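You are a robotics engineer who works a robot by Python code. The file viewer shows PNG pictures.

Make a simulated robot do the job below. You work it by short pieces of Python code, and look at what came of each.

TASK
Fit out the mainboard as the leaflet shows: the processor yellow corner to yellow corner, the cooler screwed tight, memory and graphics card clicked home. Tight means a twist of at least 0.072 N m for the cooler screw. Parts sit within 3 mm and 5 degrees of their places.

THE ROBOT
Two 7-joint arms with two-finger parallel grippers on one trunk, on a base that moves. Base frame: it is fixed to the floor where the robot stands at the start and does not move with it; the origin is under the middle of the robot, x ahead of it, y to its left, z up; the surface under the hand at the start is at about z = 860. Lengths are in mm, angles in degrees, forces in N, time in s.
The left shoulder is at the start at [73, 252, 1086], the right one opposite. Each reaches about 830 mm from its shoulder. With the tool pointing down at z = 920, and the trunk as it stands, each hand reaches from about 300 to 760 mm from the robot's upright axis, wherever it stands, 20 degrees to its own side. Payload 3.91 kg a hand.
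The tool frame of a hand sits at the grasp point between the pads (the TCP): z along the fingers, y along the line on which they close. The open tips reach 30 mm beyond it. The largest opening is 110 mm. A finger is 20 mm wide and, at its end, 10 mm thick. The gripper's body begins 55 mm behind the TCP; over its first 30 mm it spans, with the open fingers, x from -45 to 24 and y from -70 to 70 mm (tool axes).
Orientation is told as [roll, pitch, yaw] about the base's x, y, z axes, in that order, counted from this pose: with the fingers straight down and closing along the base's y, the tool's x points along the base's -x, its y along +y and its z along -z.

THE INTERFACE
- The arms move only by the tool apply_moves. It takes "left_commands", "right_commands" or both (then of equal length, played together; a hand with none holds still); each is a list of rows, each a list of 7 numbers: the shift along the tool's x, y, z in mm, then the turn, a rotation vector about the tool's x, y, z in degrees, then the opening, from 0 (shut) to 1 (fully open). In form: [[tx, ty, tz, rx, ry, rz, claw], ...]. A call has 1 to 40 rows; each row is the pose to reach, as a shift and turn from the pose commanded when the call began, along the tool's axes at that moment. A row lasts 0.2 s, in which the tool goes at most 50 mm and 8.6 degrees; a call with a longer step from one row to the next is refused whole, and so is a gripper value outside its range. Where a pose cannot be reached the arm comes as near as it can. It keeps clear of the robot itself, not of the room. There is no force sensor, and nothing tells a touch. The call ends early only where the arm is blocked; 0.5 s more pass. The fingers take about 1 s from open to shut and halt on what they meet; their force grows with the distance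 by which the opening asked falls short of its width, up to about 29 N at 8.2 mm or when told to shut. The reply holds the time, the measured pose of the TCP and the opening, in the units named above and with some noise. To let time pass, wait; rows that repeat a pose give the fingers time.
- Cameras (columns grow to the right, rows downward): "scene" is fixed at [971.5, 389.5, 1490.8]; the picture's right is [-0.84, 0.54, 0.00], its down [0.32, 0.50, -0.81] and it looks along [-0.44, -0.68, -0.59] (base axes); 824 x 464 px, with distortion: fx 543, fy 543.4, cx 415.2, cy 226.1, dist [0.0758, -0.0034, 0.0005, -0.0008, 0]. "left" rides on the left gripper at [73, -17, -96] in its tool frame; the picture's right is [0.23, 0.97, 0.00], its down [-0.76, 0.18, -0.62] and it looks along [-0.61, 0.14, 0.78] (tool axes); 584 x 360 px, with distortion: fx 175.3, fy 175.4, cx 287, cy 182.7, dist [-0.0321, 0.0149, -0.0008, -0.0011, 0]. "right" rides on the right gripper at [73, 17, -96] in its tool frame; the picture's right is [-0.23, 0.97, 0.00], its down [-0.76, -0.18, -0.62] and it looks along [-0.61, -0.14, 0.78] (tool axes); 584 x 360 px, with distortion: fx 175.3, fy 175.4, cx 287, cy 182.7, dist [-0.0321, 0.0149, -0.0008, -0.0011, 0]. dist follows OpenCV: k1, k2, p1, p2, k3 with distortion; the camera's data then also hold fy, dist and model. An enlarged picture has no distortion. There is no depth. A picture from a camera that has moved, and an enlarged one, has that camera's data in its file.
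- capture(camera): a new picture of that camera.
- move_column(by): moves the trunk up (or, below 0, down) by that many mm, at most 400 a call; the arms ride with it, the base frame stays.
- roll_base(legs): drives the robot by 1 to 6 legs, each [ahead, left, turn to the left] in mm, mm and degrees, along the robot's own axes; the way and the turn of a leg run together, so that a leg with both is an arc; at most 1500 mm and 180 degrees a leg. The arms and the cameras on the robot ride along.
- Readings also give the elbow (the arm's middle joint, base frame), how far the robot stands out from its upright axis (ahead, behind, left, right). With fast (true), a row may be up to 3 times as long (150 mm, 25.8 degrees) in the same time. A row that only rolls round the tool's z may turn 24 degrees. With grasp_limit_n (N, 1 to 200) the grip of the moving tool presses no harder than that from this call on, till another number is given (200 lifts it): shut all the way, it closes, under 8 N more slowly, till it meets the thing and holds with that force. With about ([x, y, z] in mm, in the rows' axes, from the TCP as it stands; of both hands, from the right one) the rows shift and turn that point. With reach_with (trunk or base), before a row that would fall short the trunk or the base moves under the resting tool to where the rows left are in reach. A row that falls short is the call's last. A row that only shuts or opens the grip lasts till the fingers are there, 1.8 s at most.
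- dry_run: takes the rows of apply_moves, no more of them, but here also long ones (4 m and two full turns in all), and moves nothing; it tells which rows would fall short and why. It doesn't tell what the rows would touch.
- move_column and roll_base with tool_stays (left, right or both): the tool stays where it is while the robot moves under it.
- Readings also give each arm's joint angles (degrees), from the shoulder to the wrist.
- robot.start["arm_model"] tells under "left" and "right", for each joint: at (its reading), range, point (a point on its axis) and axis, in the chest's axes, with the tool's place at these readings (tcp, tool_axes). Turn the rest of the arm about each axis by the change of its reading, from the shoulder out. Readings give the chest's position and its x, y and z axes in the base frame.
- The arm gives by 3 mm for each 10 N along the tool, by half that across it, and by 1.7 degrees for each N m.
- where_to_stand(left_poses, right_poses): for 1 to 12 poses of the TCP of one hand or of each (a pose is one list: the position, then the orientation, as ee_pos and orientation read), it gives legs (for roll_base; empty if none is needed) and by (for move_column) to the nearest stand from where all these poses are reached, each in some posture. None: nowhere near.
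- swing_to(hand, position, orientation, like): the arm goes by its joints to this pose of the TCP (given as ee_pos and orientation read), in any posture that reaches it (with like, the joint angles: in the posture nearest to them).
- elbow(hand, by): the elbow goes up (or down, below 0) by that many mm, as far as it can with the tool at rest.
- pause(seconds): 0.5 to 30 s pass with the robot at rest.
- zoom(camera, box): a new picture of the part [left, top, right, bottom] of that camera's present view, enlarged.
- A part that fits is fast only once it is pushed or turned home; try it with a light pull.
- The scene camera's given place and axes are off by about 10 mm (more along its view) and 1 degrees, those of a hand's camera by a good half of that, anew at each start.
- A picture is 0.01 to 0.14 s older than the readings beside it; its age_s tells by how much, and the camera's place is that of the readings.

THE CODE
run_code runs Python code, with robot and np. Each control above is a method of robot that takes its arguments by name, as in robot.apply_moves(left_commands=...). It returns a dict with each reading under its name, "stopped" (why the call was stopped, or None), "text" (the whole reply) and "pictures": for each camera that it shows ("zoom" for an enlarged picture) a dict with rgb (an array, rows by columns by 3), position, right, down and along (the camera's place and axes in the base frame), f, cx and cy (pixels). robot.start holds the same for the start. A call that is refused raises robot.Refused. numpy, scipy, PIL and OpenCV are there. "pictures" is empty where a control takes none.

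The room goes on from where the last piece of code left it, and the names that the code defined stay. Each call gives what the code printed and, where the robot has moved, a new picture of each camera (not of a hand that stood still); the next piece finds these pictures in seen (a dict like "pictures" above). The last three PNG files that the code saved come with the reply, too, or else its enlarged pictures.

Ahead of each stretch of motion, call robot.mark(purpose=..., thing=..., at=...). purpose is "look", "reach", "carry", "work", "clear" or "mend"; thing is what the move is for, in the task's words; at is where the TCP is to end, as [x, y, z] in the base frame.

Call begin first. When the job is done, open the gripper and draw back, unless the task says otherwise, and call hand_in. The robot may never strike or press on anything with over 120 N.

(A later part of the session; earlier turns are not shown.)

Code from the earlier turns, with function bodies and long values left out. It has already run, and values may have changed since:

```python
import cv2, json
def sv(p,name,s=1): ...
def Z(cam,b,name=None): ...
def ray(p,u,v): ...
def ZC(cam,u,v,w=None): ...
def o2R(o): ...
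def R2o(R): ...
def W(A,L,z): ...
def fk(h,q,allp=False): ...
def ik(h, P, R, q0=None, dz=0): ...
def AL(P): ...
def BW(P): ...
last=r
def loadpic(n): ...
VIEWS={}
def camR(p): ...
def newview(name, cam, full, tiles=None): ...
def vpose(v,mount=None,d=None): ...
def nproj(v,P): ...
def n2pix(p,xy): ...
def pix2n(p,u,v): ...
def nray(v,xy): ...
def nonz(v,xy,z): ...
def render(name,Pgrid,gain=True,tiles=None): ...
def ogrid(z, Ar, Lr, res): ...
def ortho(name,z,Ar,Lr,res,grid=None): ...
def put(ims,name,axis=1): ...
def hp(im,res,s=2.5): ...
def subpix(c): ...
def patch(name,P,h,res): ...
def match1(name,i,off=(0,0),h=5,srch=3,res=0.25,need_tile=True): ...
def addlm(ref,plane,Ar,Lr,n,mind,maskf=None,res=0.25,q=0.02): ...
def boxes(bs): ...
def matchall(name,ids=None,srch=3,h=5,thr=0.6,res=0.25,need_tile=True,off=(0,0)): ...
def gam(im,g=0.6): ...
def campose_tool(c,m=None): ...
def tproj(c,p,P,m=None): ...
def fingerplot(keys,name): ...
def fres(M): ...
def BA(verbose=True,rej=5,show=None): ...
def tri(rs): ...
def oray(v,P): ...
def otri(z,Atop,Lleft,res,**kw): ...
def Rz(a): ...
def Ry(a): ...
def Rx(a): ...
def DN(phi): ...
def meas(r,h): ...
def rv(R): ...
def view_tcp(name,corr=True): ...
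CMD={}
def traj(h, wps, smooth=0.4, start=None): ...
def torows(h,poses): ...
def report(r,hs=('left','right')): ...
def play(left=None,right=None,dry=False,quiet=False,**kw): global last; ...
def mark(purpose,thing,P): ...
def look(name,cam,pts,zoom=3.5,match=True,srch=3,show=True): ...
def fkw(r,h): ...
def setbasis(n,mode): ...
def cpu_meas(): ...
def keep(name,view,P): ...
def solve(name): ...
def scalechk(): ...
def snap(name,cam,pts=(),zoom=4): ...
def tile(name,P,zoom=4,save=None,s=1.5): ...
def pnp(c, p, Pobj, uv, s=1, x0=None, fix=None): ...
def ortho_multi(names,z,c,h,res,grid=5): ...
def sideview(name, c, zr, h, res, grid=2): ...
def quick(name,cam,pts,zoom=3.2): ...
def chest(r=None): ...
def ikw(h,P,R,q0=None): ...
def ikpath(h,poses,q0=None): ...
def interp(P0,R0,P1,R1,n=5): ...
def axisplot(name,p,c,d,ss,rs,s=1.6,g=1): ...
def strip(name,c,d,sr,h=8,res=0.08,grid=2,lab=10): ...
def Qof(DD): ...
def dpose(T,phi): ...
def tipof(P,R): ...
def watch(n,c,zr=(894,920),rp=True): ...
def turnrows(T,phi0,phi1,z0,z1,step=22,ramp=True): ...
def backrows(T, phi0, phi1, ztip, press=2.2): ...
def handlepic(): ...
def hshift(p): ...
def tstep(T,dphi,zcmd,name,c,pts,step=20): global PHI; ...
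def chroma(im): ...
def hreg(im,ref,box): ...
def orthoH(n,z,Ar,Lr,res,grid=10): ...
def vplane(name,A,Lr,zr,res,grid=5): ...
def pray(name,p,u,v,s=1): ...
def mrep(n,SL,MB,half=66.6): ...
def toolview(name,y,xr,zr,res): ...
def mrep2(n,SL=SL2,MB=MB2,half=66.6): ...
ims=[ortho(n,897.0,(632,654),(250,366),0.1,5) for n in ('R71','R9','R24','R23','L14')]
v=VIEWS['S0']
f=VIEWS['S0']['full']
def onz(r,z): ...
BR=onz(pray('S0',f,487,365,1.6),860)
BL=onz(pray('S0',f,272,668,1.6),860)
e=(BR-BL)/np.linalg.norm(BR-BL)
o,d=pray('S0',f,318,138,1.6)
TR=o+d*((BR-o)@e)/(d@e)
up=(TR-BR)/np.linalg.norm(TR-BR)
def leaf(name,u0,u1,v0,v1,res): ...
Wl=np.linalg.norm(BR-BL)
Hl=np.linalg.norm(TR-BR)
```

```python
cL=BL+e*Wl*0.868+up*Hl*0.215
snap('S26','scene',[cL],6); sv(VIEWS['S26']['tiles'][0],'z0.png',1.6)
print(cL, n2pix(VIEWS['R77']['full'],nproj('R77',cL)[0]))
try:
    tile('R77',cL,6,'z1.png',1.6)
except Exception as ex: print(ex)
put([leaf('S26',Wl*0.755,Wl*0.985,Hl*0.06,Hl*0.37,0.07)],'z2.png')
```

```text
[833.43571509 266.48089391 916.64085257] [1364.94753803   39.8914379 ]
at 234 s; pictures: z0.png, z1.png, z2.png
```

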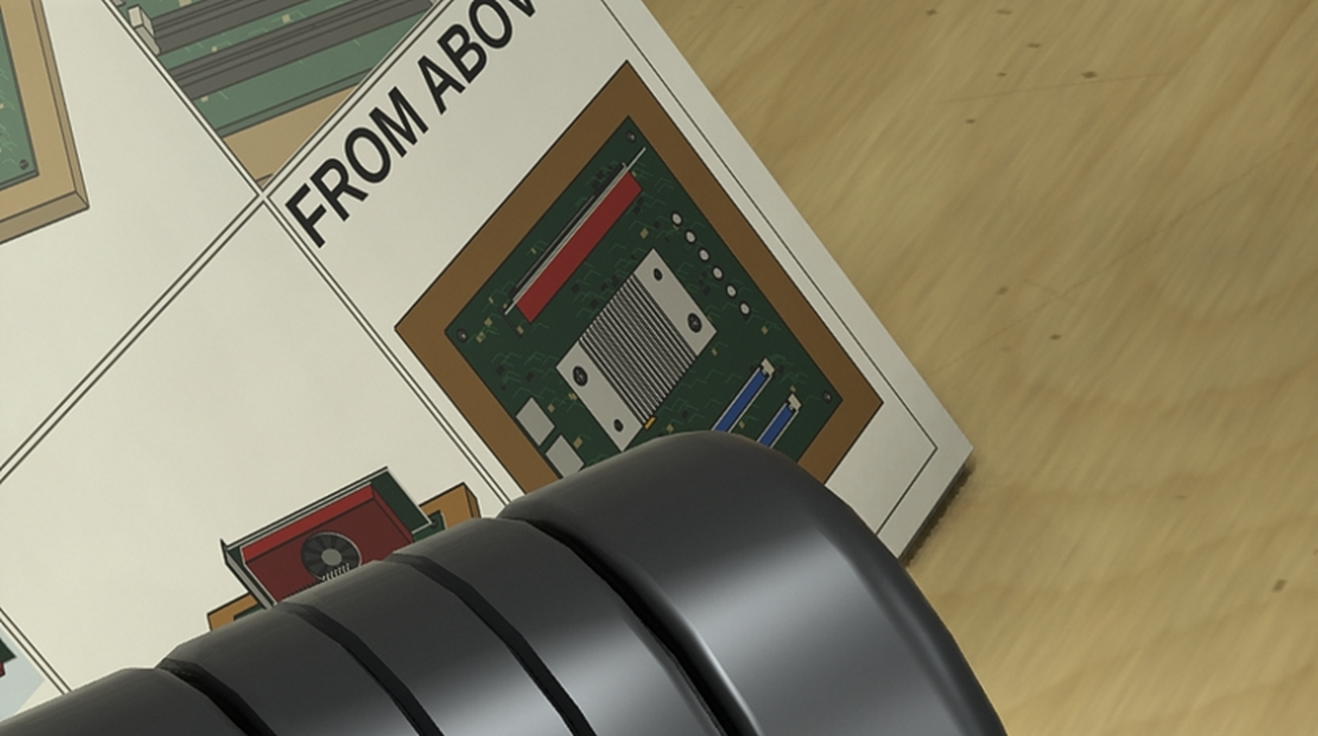

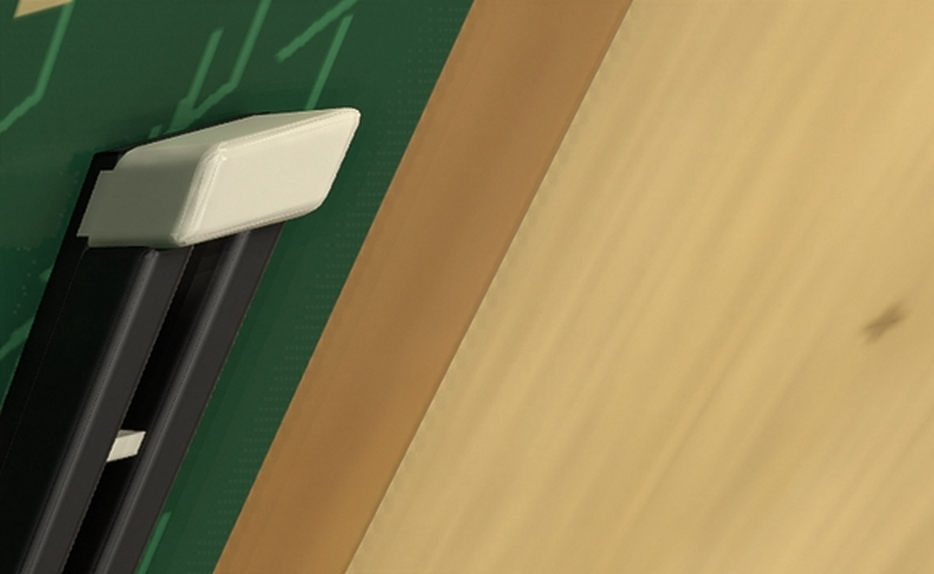

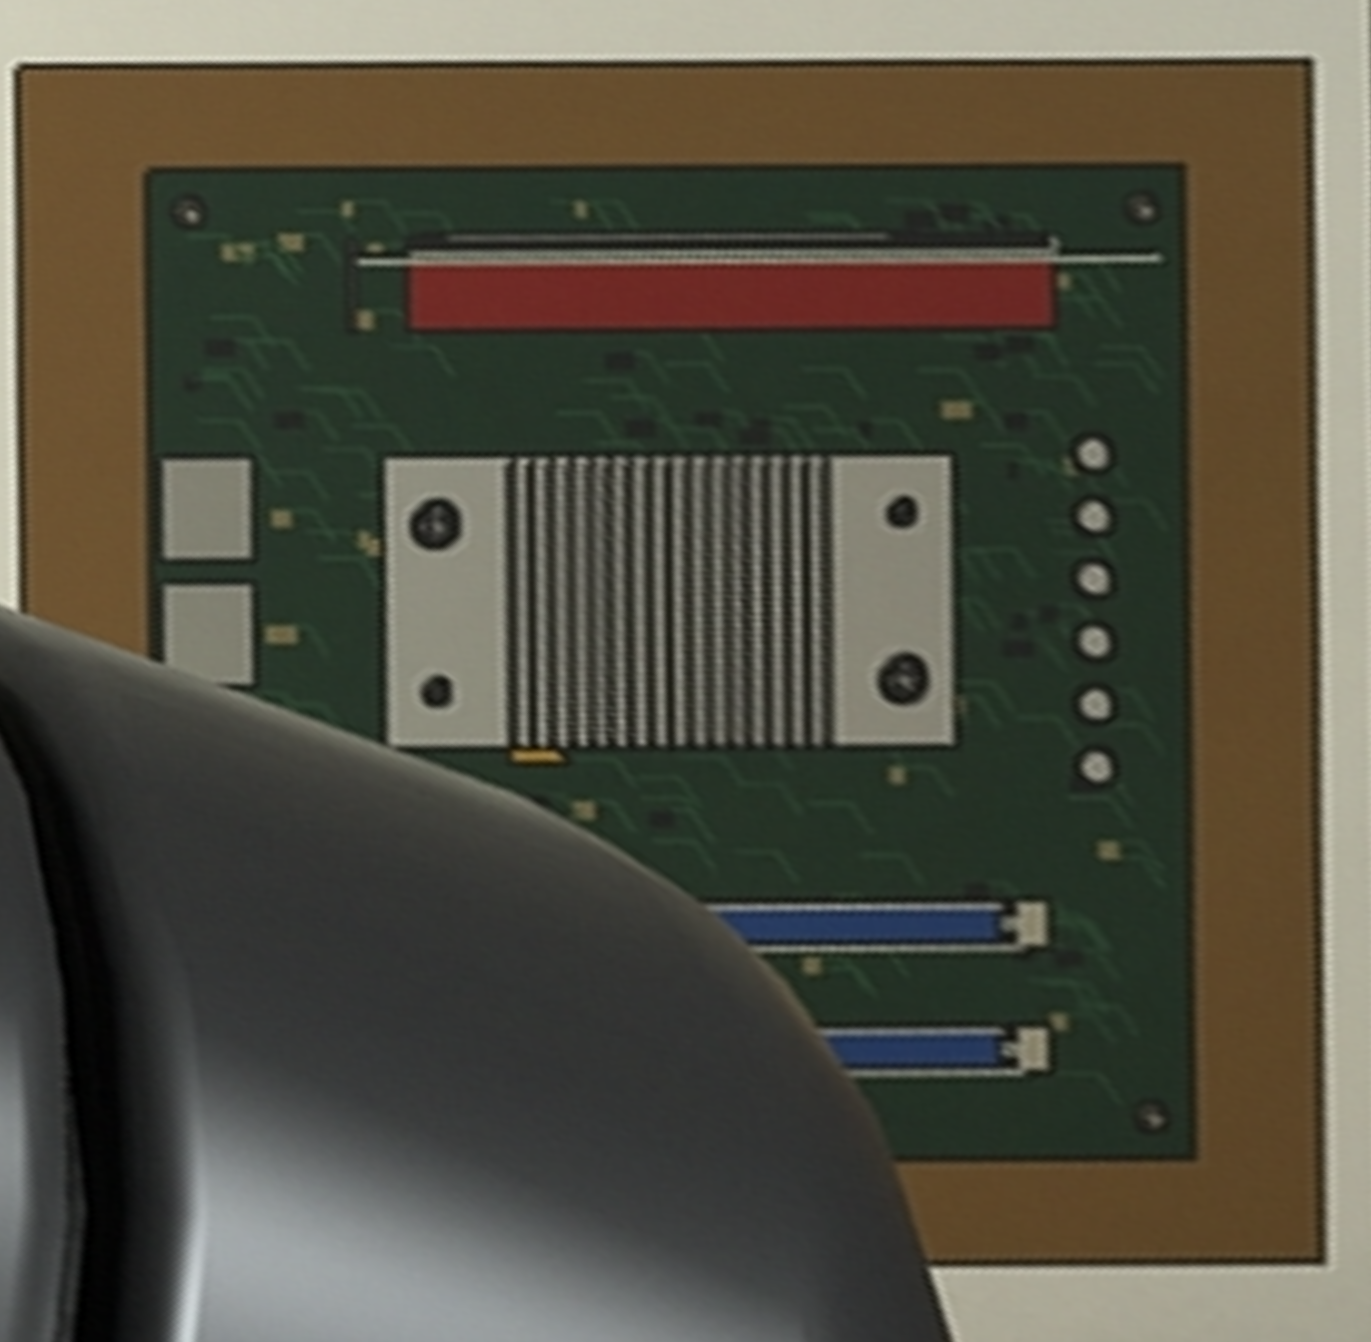

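```python
put([ortho(n,934.0,(618,650),(-65,112),0.15,5) for n in ('R73','R72','R57','R1','S21')],'z0.png',0)
put([vplane(n,626.0,(-65,112),(872,945),0.15,5) for n in ('R73','R58')],'z1.png',0)
put([vplane(n,639.0,(-65,112),(872,945),0.15,5) for n in ('R73','R1')],'z2.png',0)
```

```text
at 234 s; pictures: z0.png, z1.png, z2.png
```

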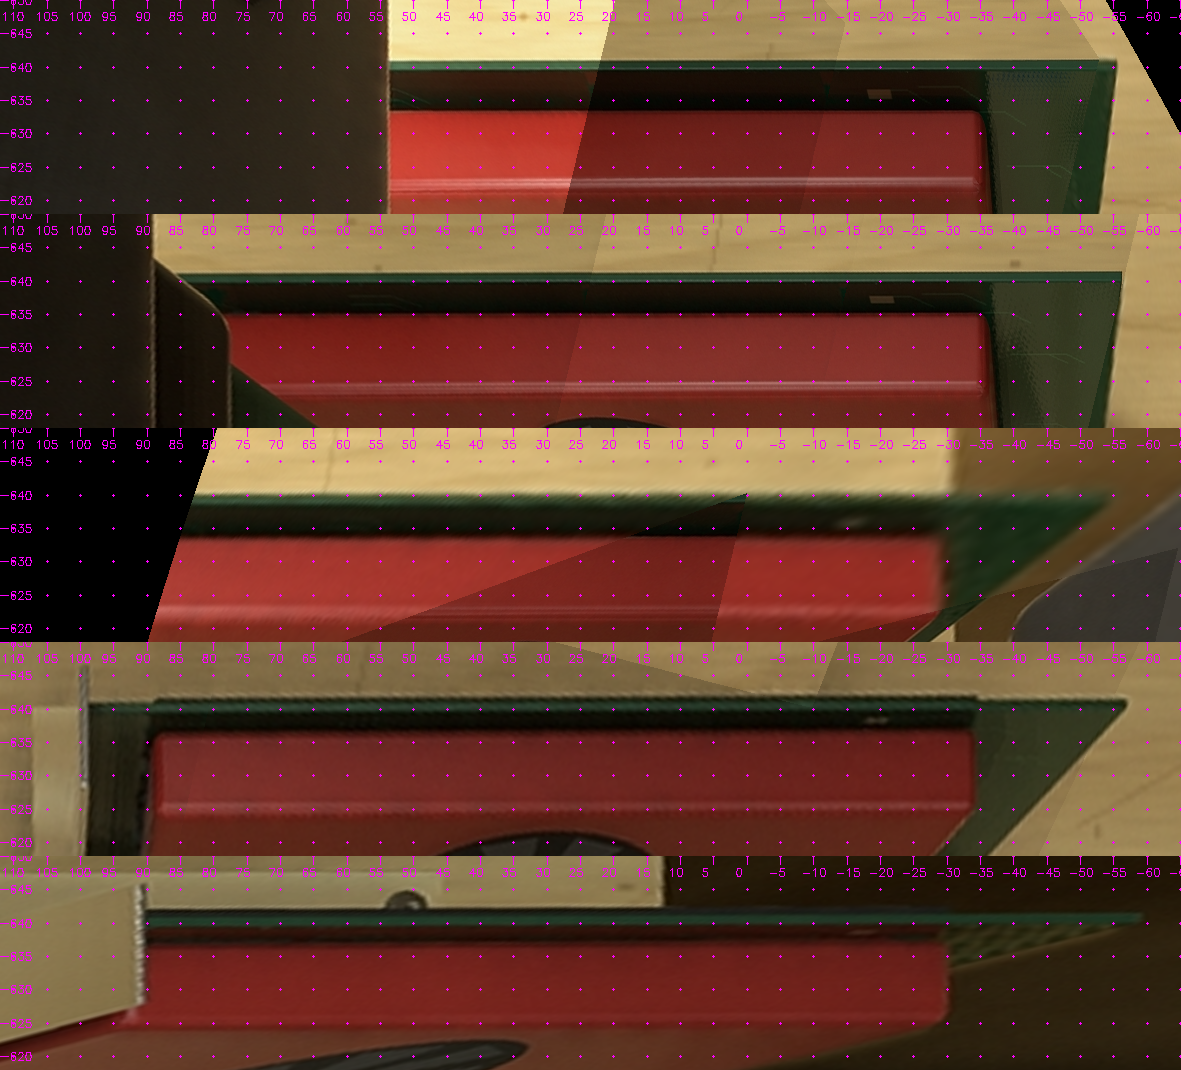

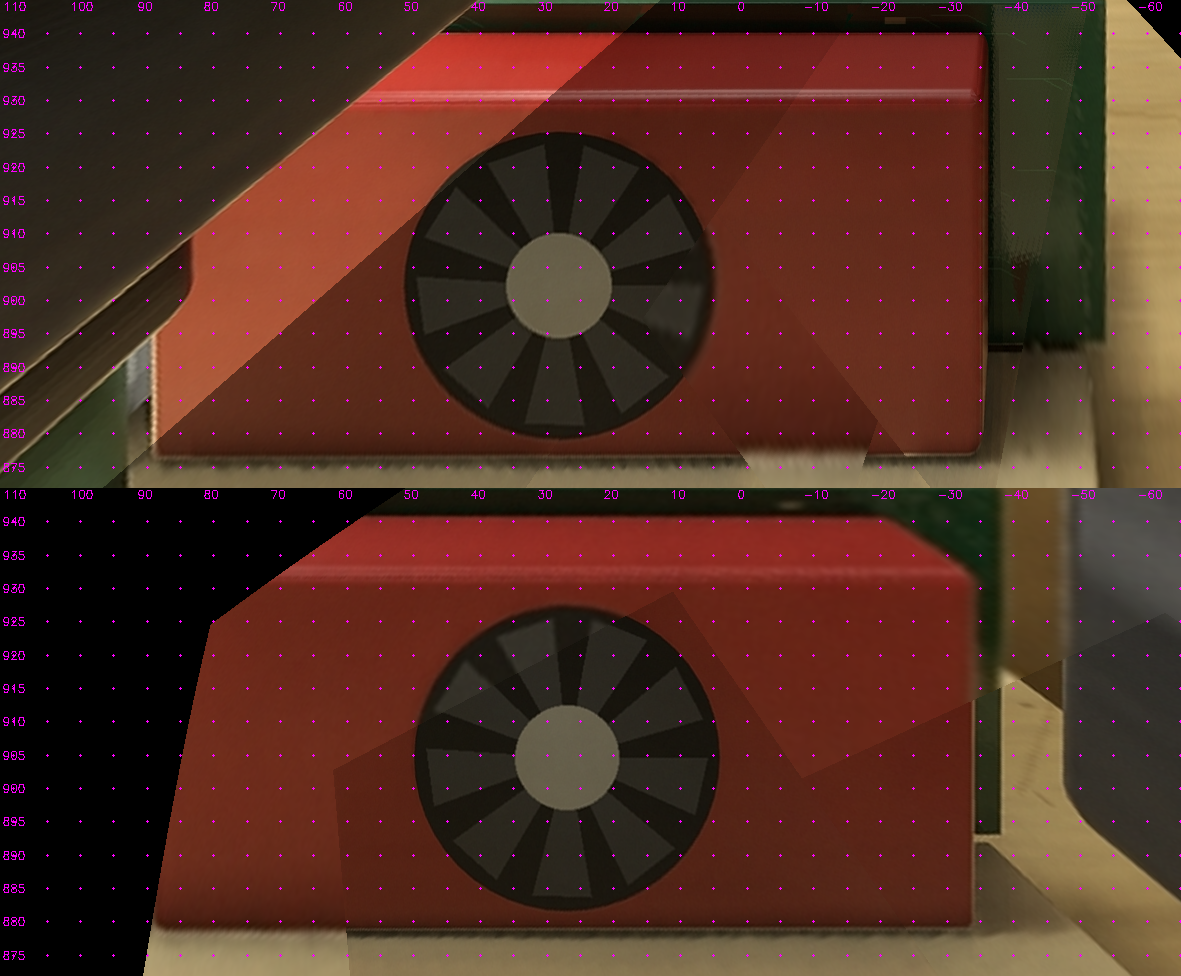

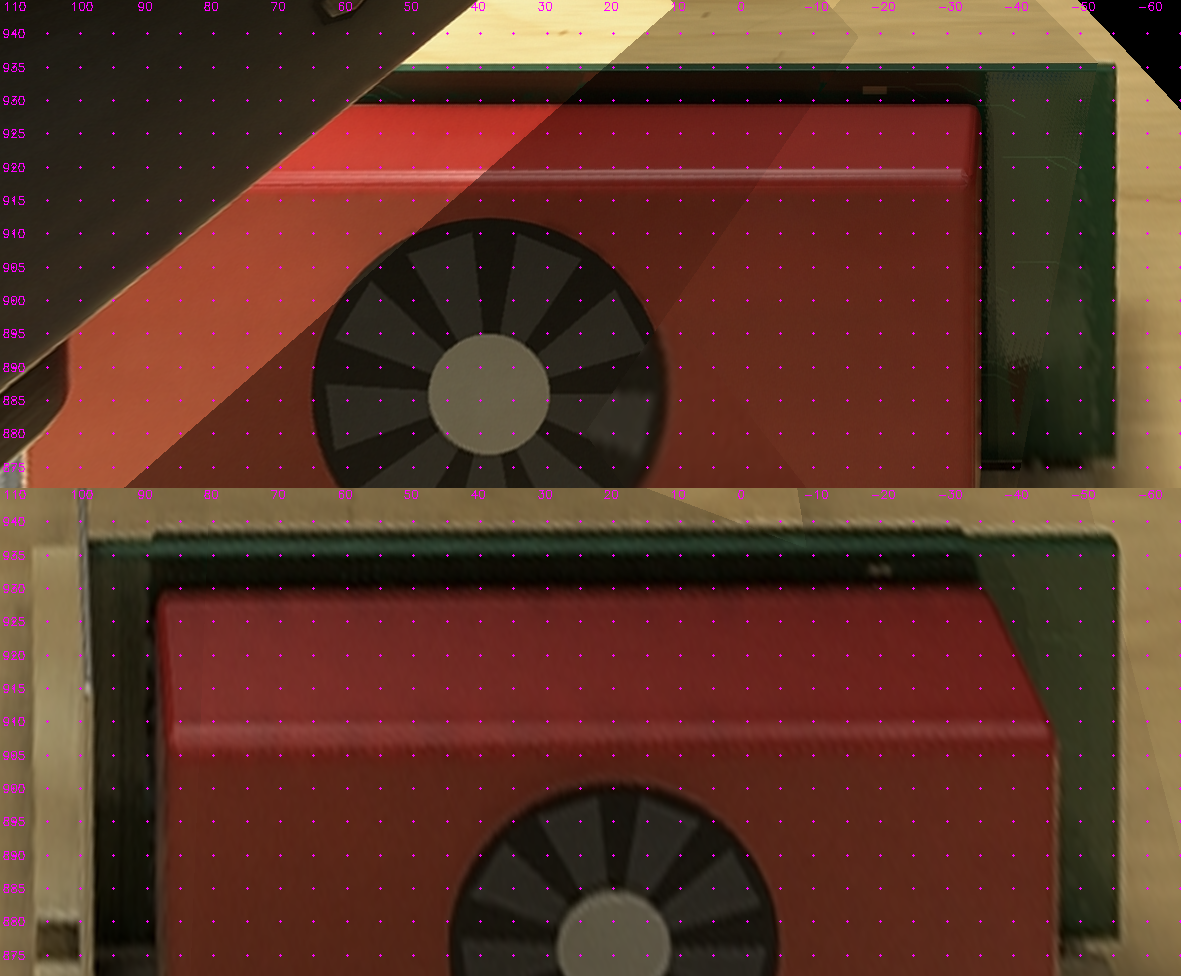

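```python
P0=CMD['right'][0].copy()
GC=np.array([634.6,39.2,930.])
wp=[([P0[0],P0[1],968],None,None,100),([505,280,990],None,18,200),([622,62,992],DN(-90),34,220),([634.6,39.2,976],None,None,130),(GC,None,None,70)]
t=traj('right',wp,smooth=0.4,start=[P0,CMD['right'][1],13])
r=play(right=t,dry=True)
if 'every row' in r['text']:
    mark('clear','memory',[P0[0],P0[1],968])
    play(right=[(P0,CMD['right'][1],13)])
    if last['right_gripper_width']>10:
        mark('reach','graphics card',GC)
        play(right=t)
        snap('R78','right',[[637,100,935],[637,70,935],[640,100,880],[600,100,877],[560,100,877]],4); tile('R78',[637,97,930],6,'z0.png',1.6)
        sv(VIEWS['R78']['full'],'z1.png',2)
        snap('S27','scene',[[500,306,905],[635,40,920]],6); sv(VIEWS['S27']['tiles'][1],'z2.png',1.6)
```

```text
15 rows: every row is in reach
right at [490.2 306.8 938.2] err [ 0.5 -0.1 -0. ] rot err [-0.1  0.1  0.1] w 12.7 q [122.2, 8.1, -88.2, 114.5, -86.5, 90.9, 15.5]
right at [634.8  38.  929.6] err [ 0.2 -1.2 -0.4] rot err [-0.1  0.1 -0.1] w 33.8 q [117.7, 48.6, -84.8, 108.3, -89.9, 94.2, -31.0]
at 238 s; pictures: scene, right, z0.png, z1.png, z2.png
```

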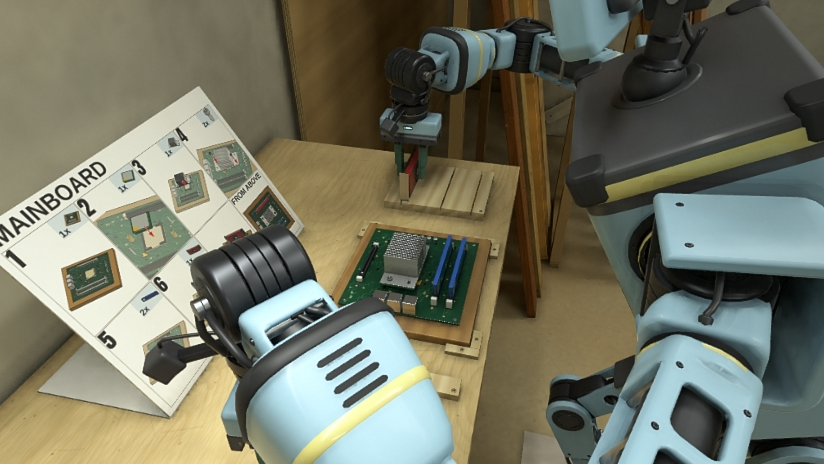

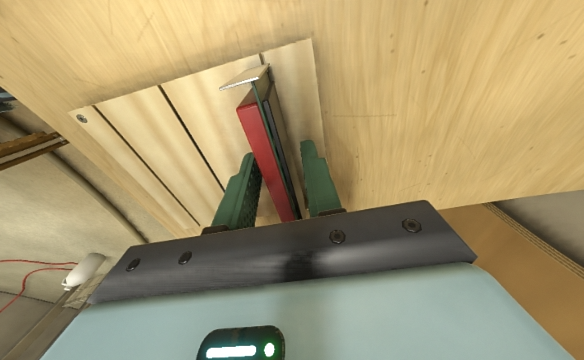

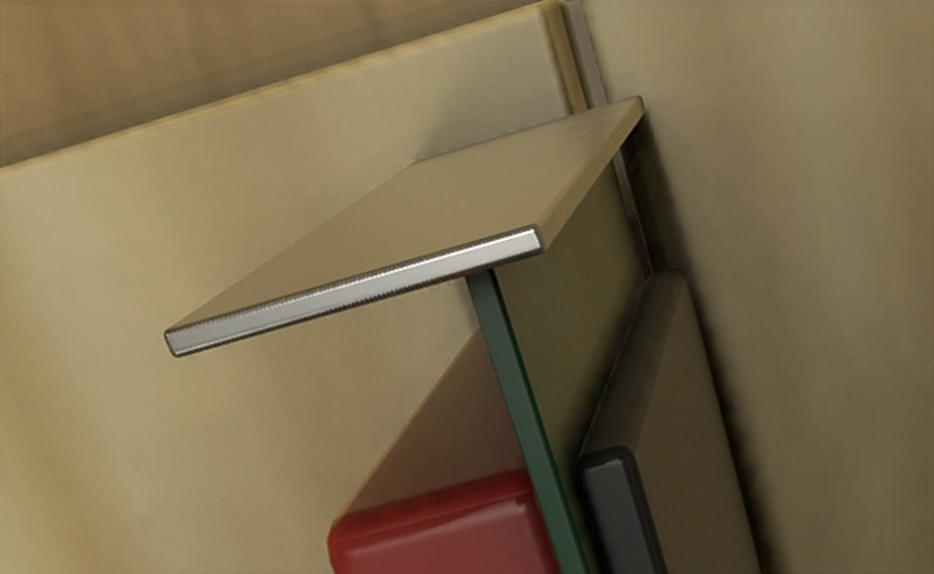

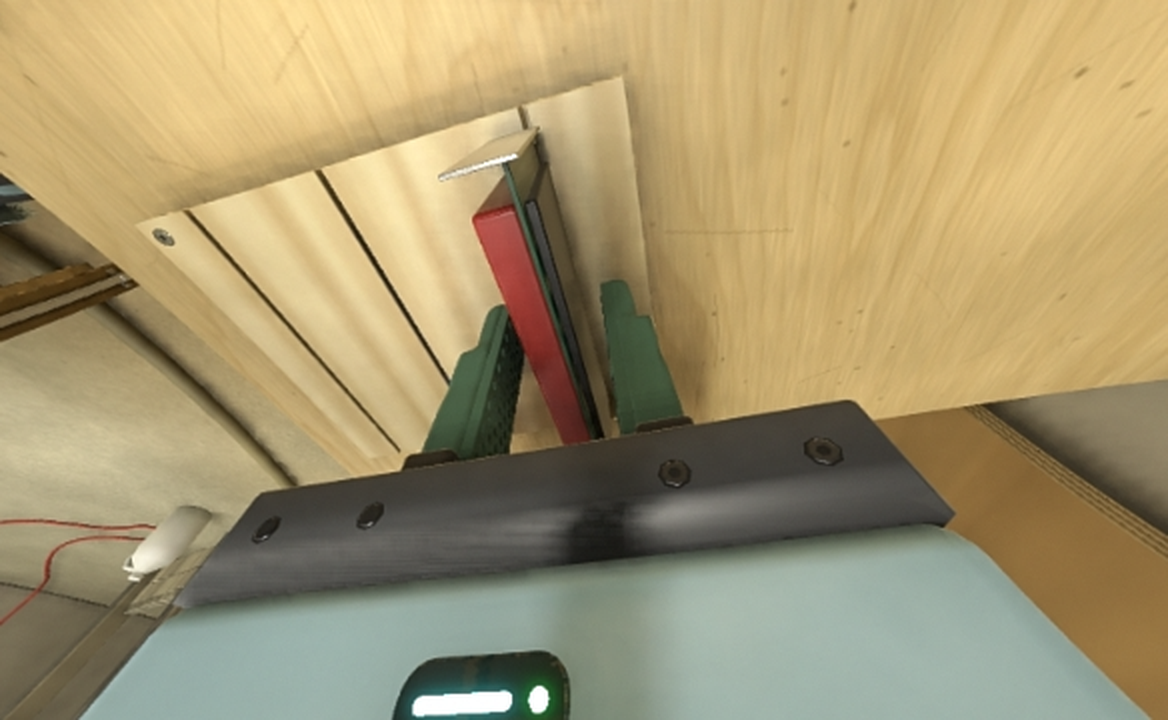

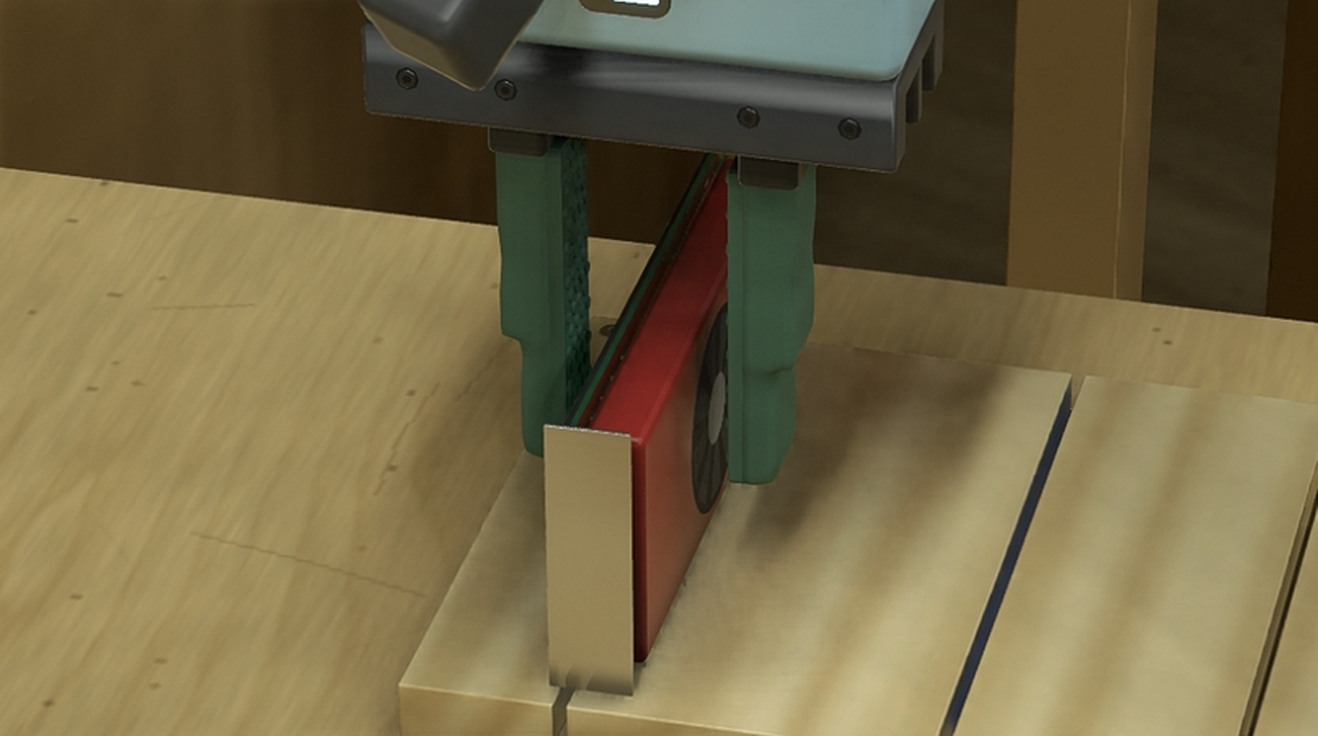

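```python
def tview(name,y,xr,zr,res,grid=2):
    im=toolview(name,y,xr,zr,res).copy()
    for yy in np.arange(np.ceil(y[0]/grid)*grid,y[1],grid):
        r=int(round((y[1]-yy)/res)); cv2.putText(im,'%g'%yy,(2,r+4),0,0.35,(255,0,255),1)
        for xx in np.arange(np.ceil(xr[0]/grid)*grid,xr[1],grid): cv2.drawMarker(im,(int(round((xr[1]-xx)/res)),r),(255,0,255),0,3,1)
    for xx in np.arange(np.ceil(xr[0]/grid/2)*grid*2,xr[1],grid*2): cv2.putText(im,'%g'%xx,(int(round((xr[1]-xx)/res))-8,10),0,0.35,(255,0,255),1)
    return im
tile('R78',[637,70,933],6); tile('R78',[637,45,933],6)
put([tview('R78',(-12,12),(5,68),z,0.05) for z in (-2.0,-5.5)],'z0.png',0)
put([tview('R78',(-12,14),(30,72),z,0.05) for z in (52.5,)],'z1.png',0)
sv(VIEWS['S27']['tiles'][0],'z2.png',1.6)
```

```text
at 238 s; pictures: z0.png, z1.png, z2.png
```

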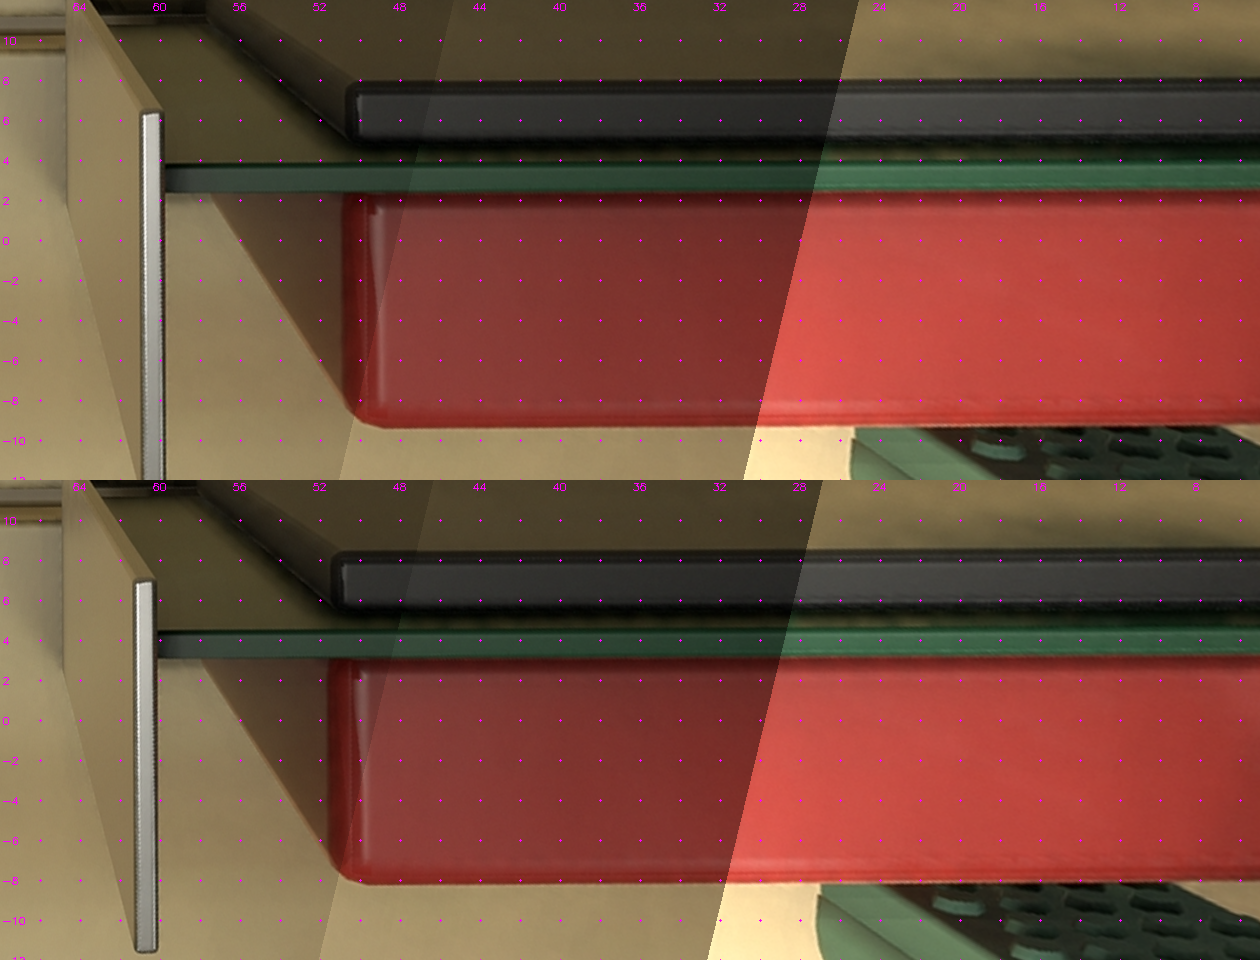

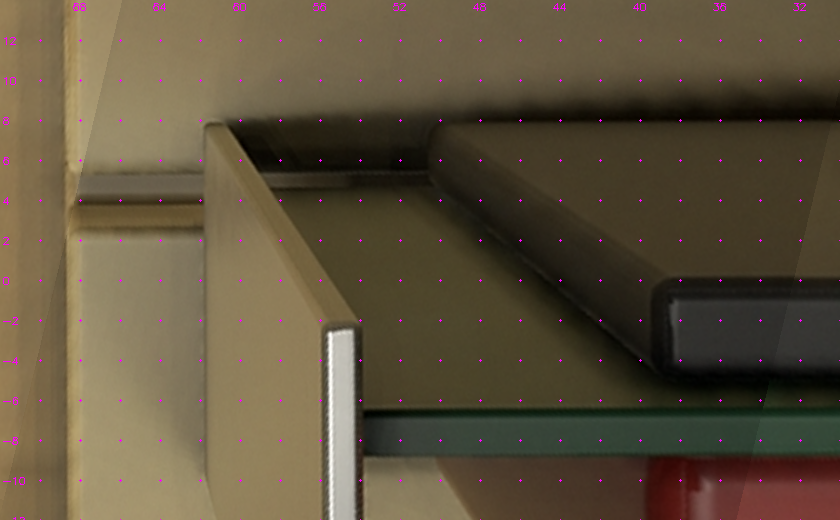

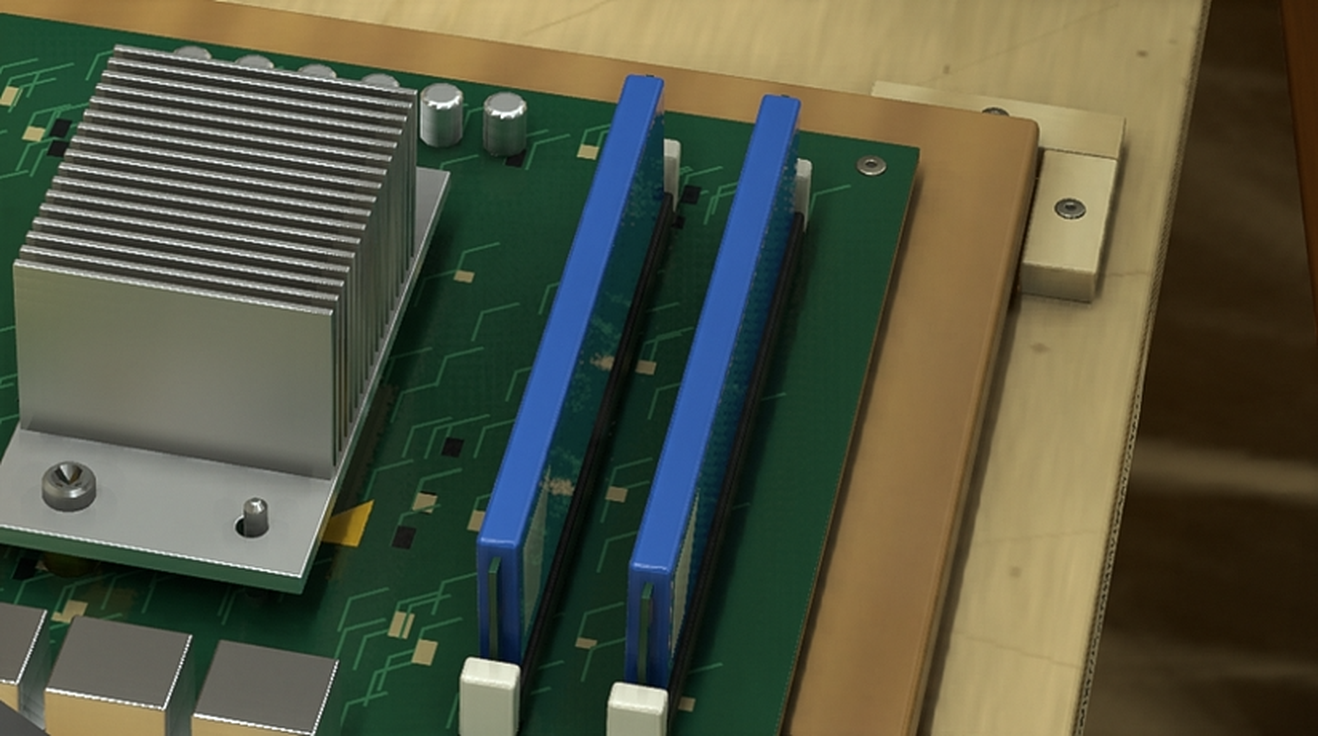

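```python
put([ortho(n,917.7,(482,522),(232,382),0.125,5) for n in ('S21','S25','S27')],'z0.png',0)
a=VIEWS['S25']['tiles'][0]['rgb']; b=VIEWS['S27']['tiles'][0]['rgb']
cr=lambda im:cv2.resize(im[310:460,270:450],None,fx=4,fy=4,interpolation=cv2.INTER_CUBIC)
put([cr(a),cr(b)],'z1.png',1)
```

```text
at 238 s; pictures: z0.png, z1.png
```

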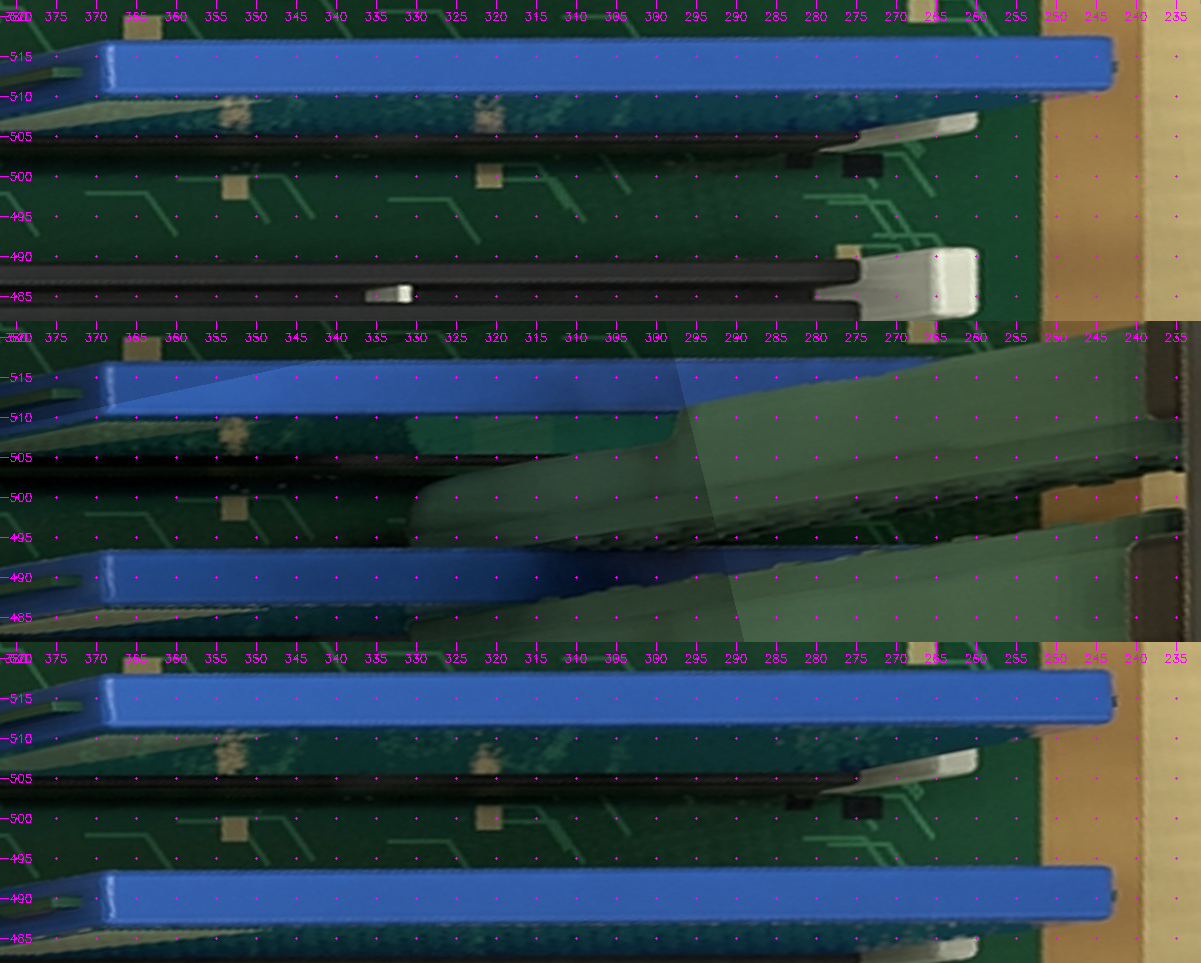

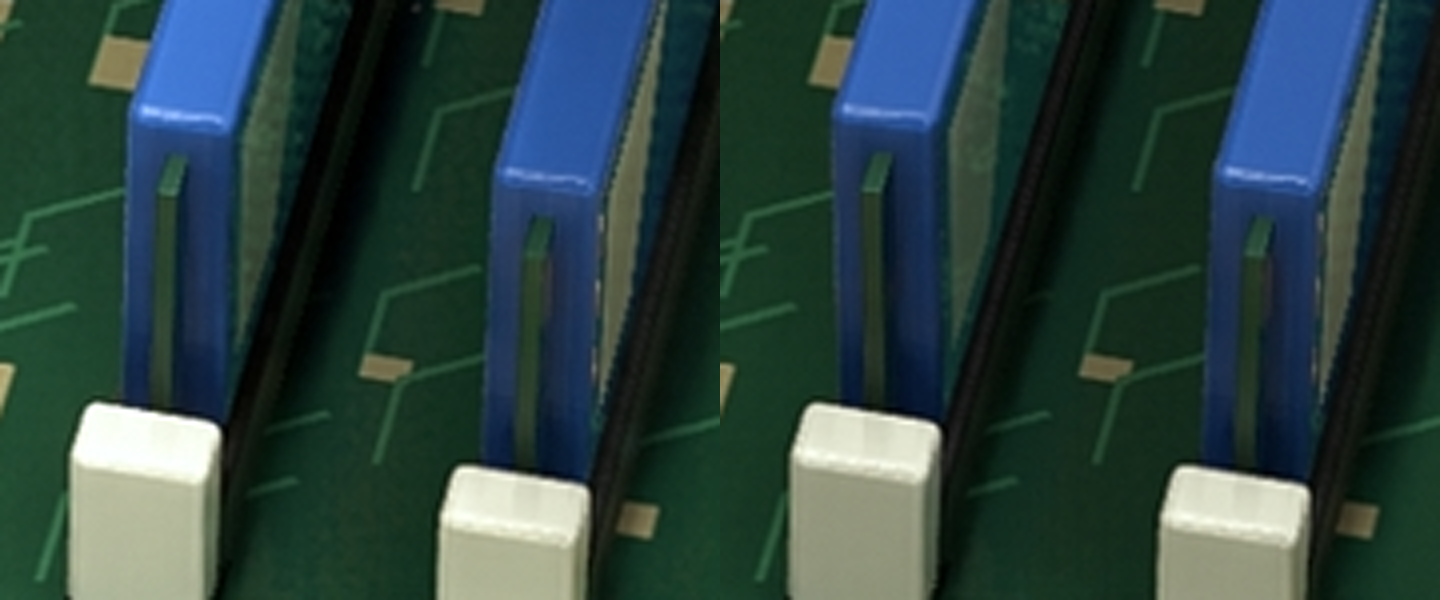

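```python
GC2=GC+[-0.7,0,0]
play(right=[(GC2,DN(-90),34),(GC2,DN(-90),0)])
snap('R79','right',[[637,100,935],[637,70,935],[640,100,880]],4); tile('R79',[637,97,930],6,'z0.png',1.6); tile('R79',[637,70,933],6); tile('R79',[637,45,933],6)
put([tview('R79',(-12,12),(5,68),z,0.05) for z in (-2.0,-5.5)],'z1.png',0)
put([tview('R79',(-12,14),(30,72),z,0.05) for z in (52.5,)],'z2.png',0)
```

```text
right at [636.7  39.9 930.6] err [2.8 0.7 0.6] rot err [-0.1  0.1 -0.1] w 17.5 q [117.7, 48.5, -84.8, 108.4, -89.9, 94.2, -30.8]
at 238 s; pictures: scene, right, z0.png, z1.png, z2.png
```

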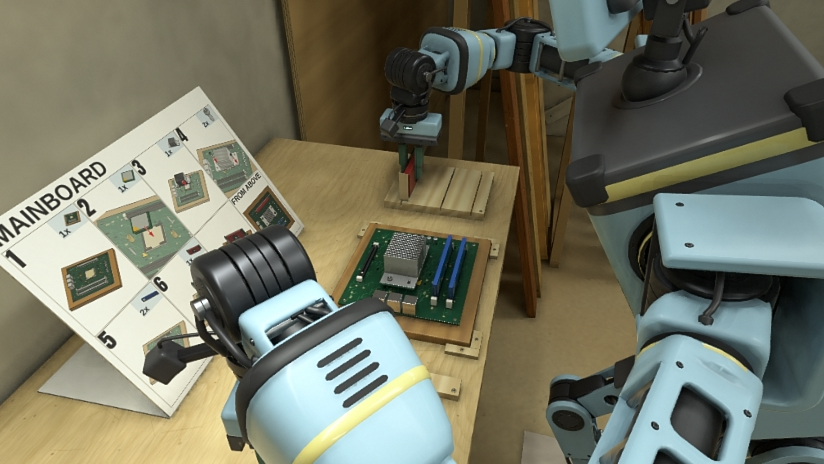

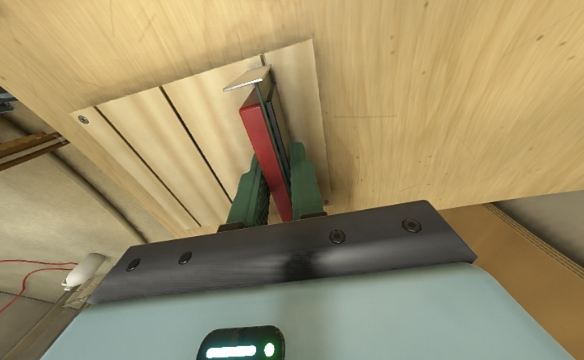

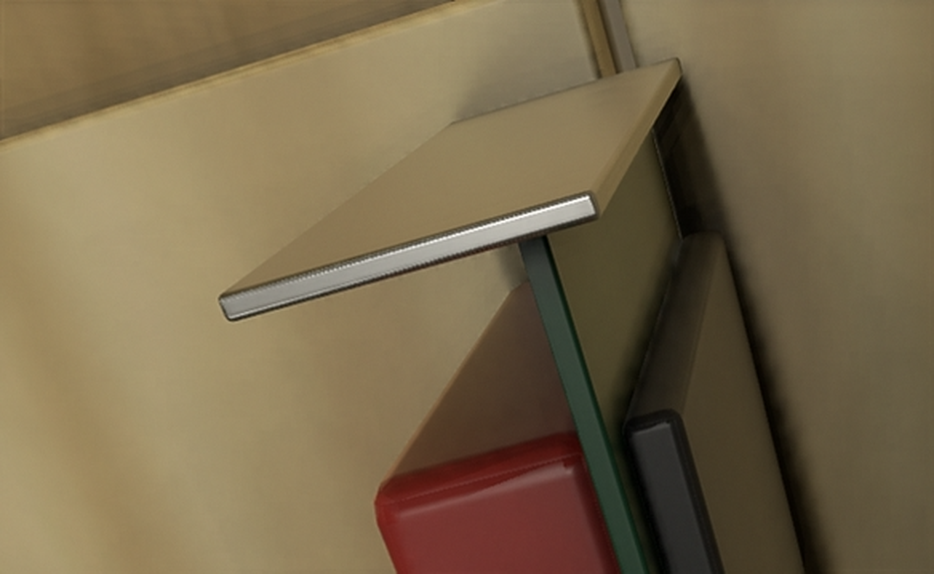

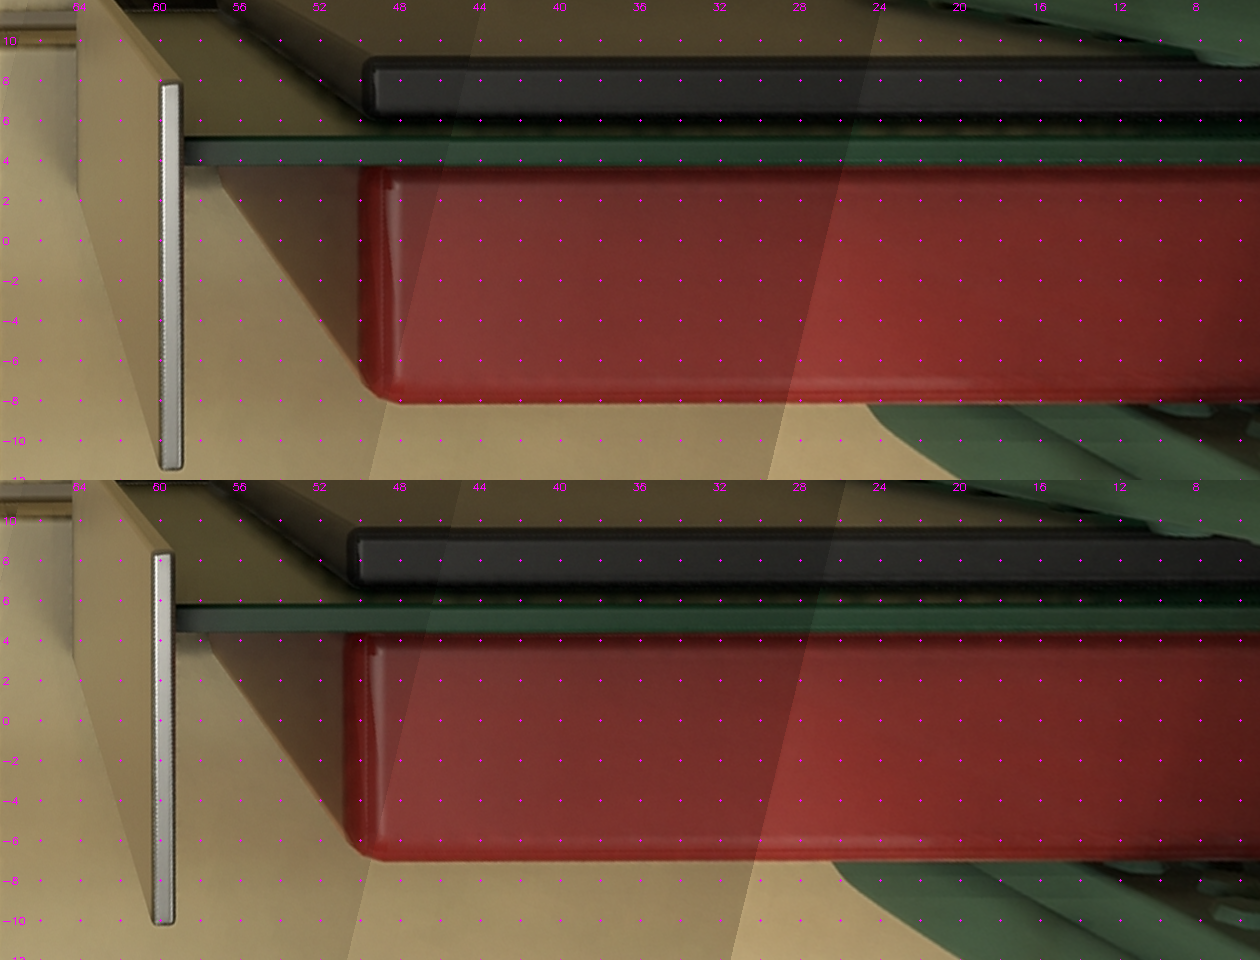

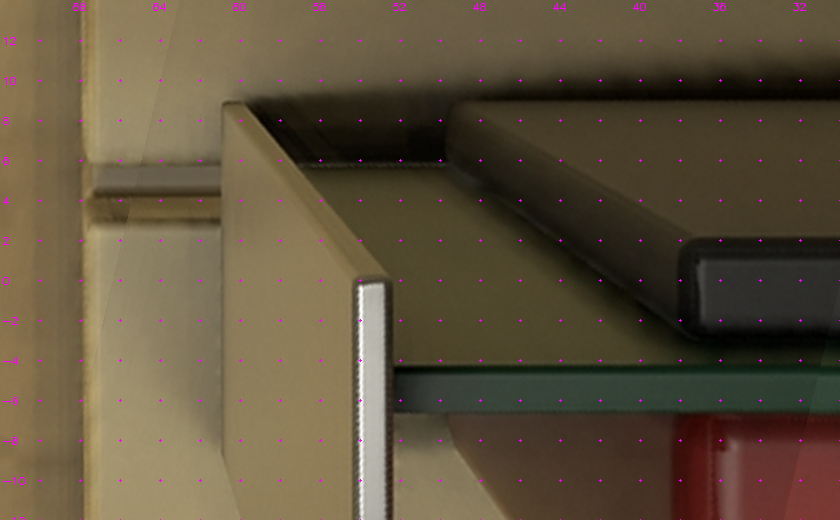

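```python
HC=np.array([636.7,306.9,959.])
mark('carry','graphics card',[636.7,306.9,944.5])
wp=[(GC2+[0,0,14],None,None,45),([635,60,975],None,None,120),([637,285,978],DN(-89.8),None,170),([636.7,306.9,968],None,None,80),(HC,None,None,45)]
t=traj('right',wp,smooth=0.5)
r=play(right=t,dry=True)
if 'every row' in r['text']:
    play(right=t)
    PTC=[[642,368,900],[640,395,883],[590,385,883],[585,350,890],[540,350,883],[520,380,890],[655,340,883],[560,250,890]]
    quick('R80','right',PTC,3.5); tile('R80',[640,362,915],6,'z0.png',1.6); tile('R80',[640,345,930],6); tile('R80',[640,320,950],6)
    snap('S28','scene',[[636,330,915]],6); sv(VIEWS['S28']['tiles'][0],'z1.png',1.6)
    snap('L36','left',[],6); print(n2pix(VIEWS['L36']['full'],nproj('L36',np.array([642,350,895.]))[0])); tile('L36',[642,350,900],6,'z2.png',1.6)
```

```text
15 rows: every row is in reach
right at [635.6 306.5 958.2] err [-1.1 -0.4 -0.8] rot err [-0.   0.1 -0.3] w 17.5 q [122.1, 6.5, -85.6, 85.4, -87.7, 95.0, -11.5]
R80 marks 14 med 0.37 tcp [636.04 306.37 959.2 ] vs cmd [-0.66 -0.53  0.2 ] rot [-0.02 -0.05 -0.21]
[529.63224894 170.01284516]
at 242 s; pictures: scene, right, z0.png, z1.png, z2.png
```

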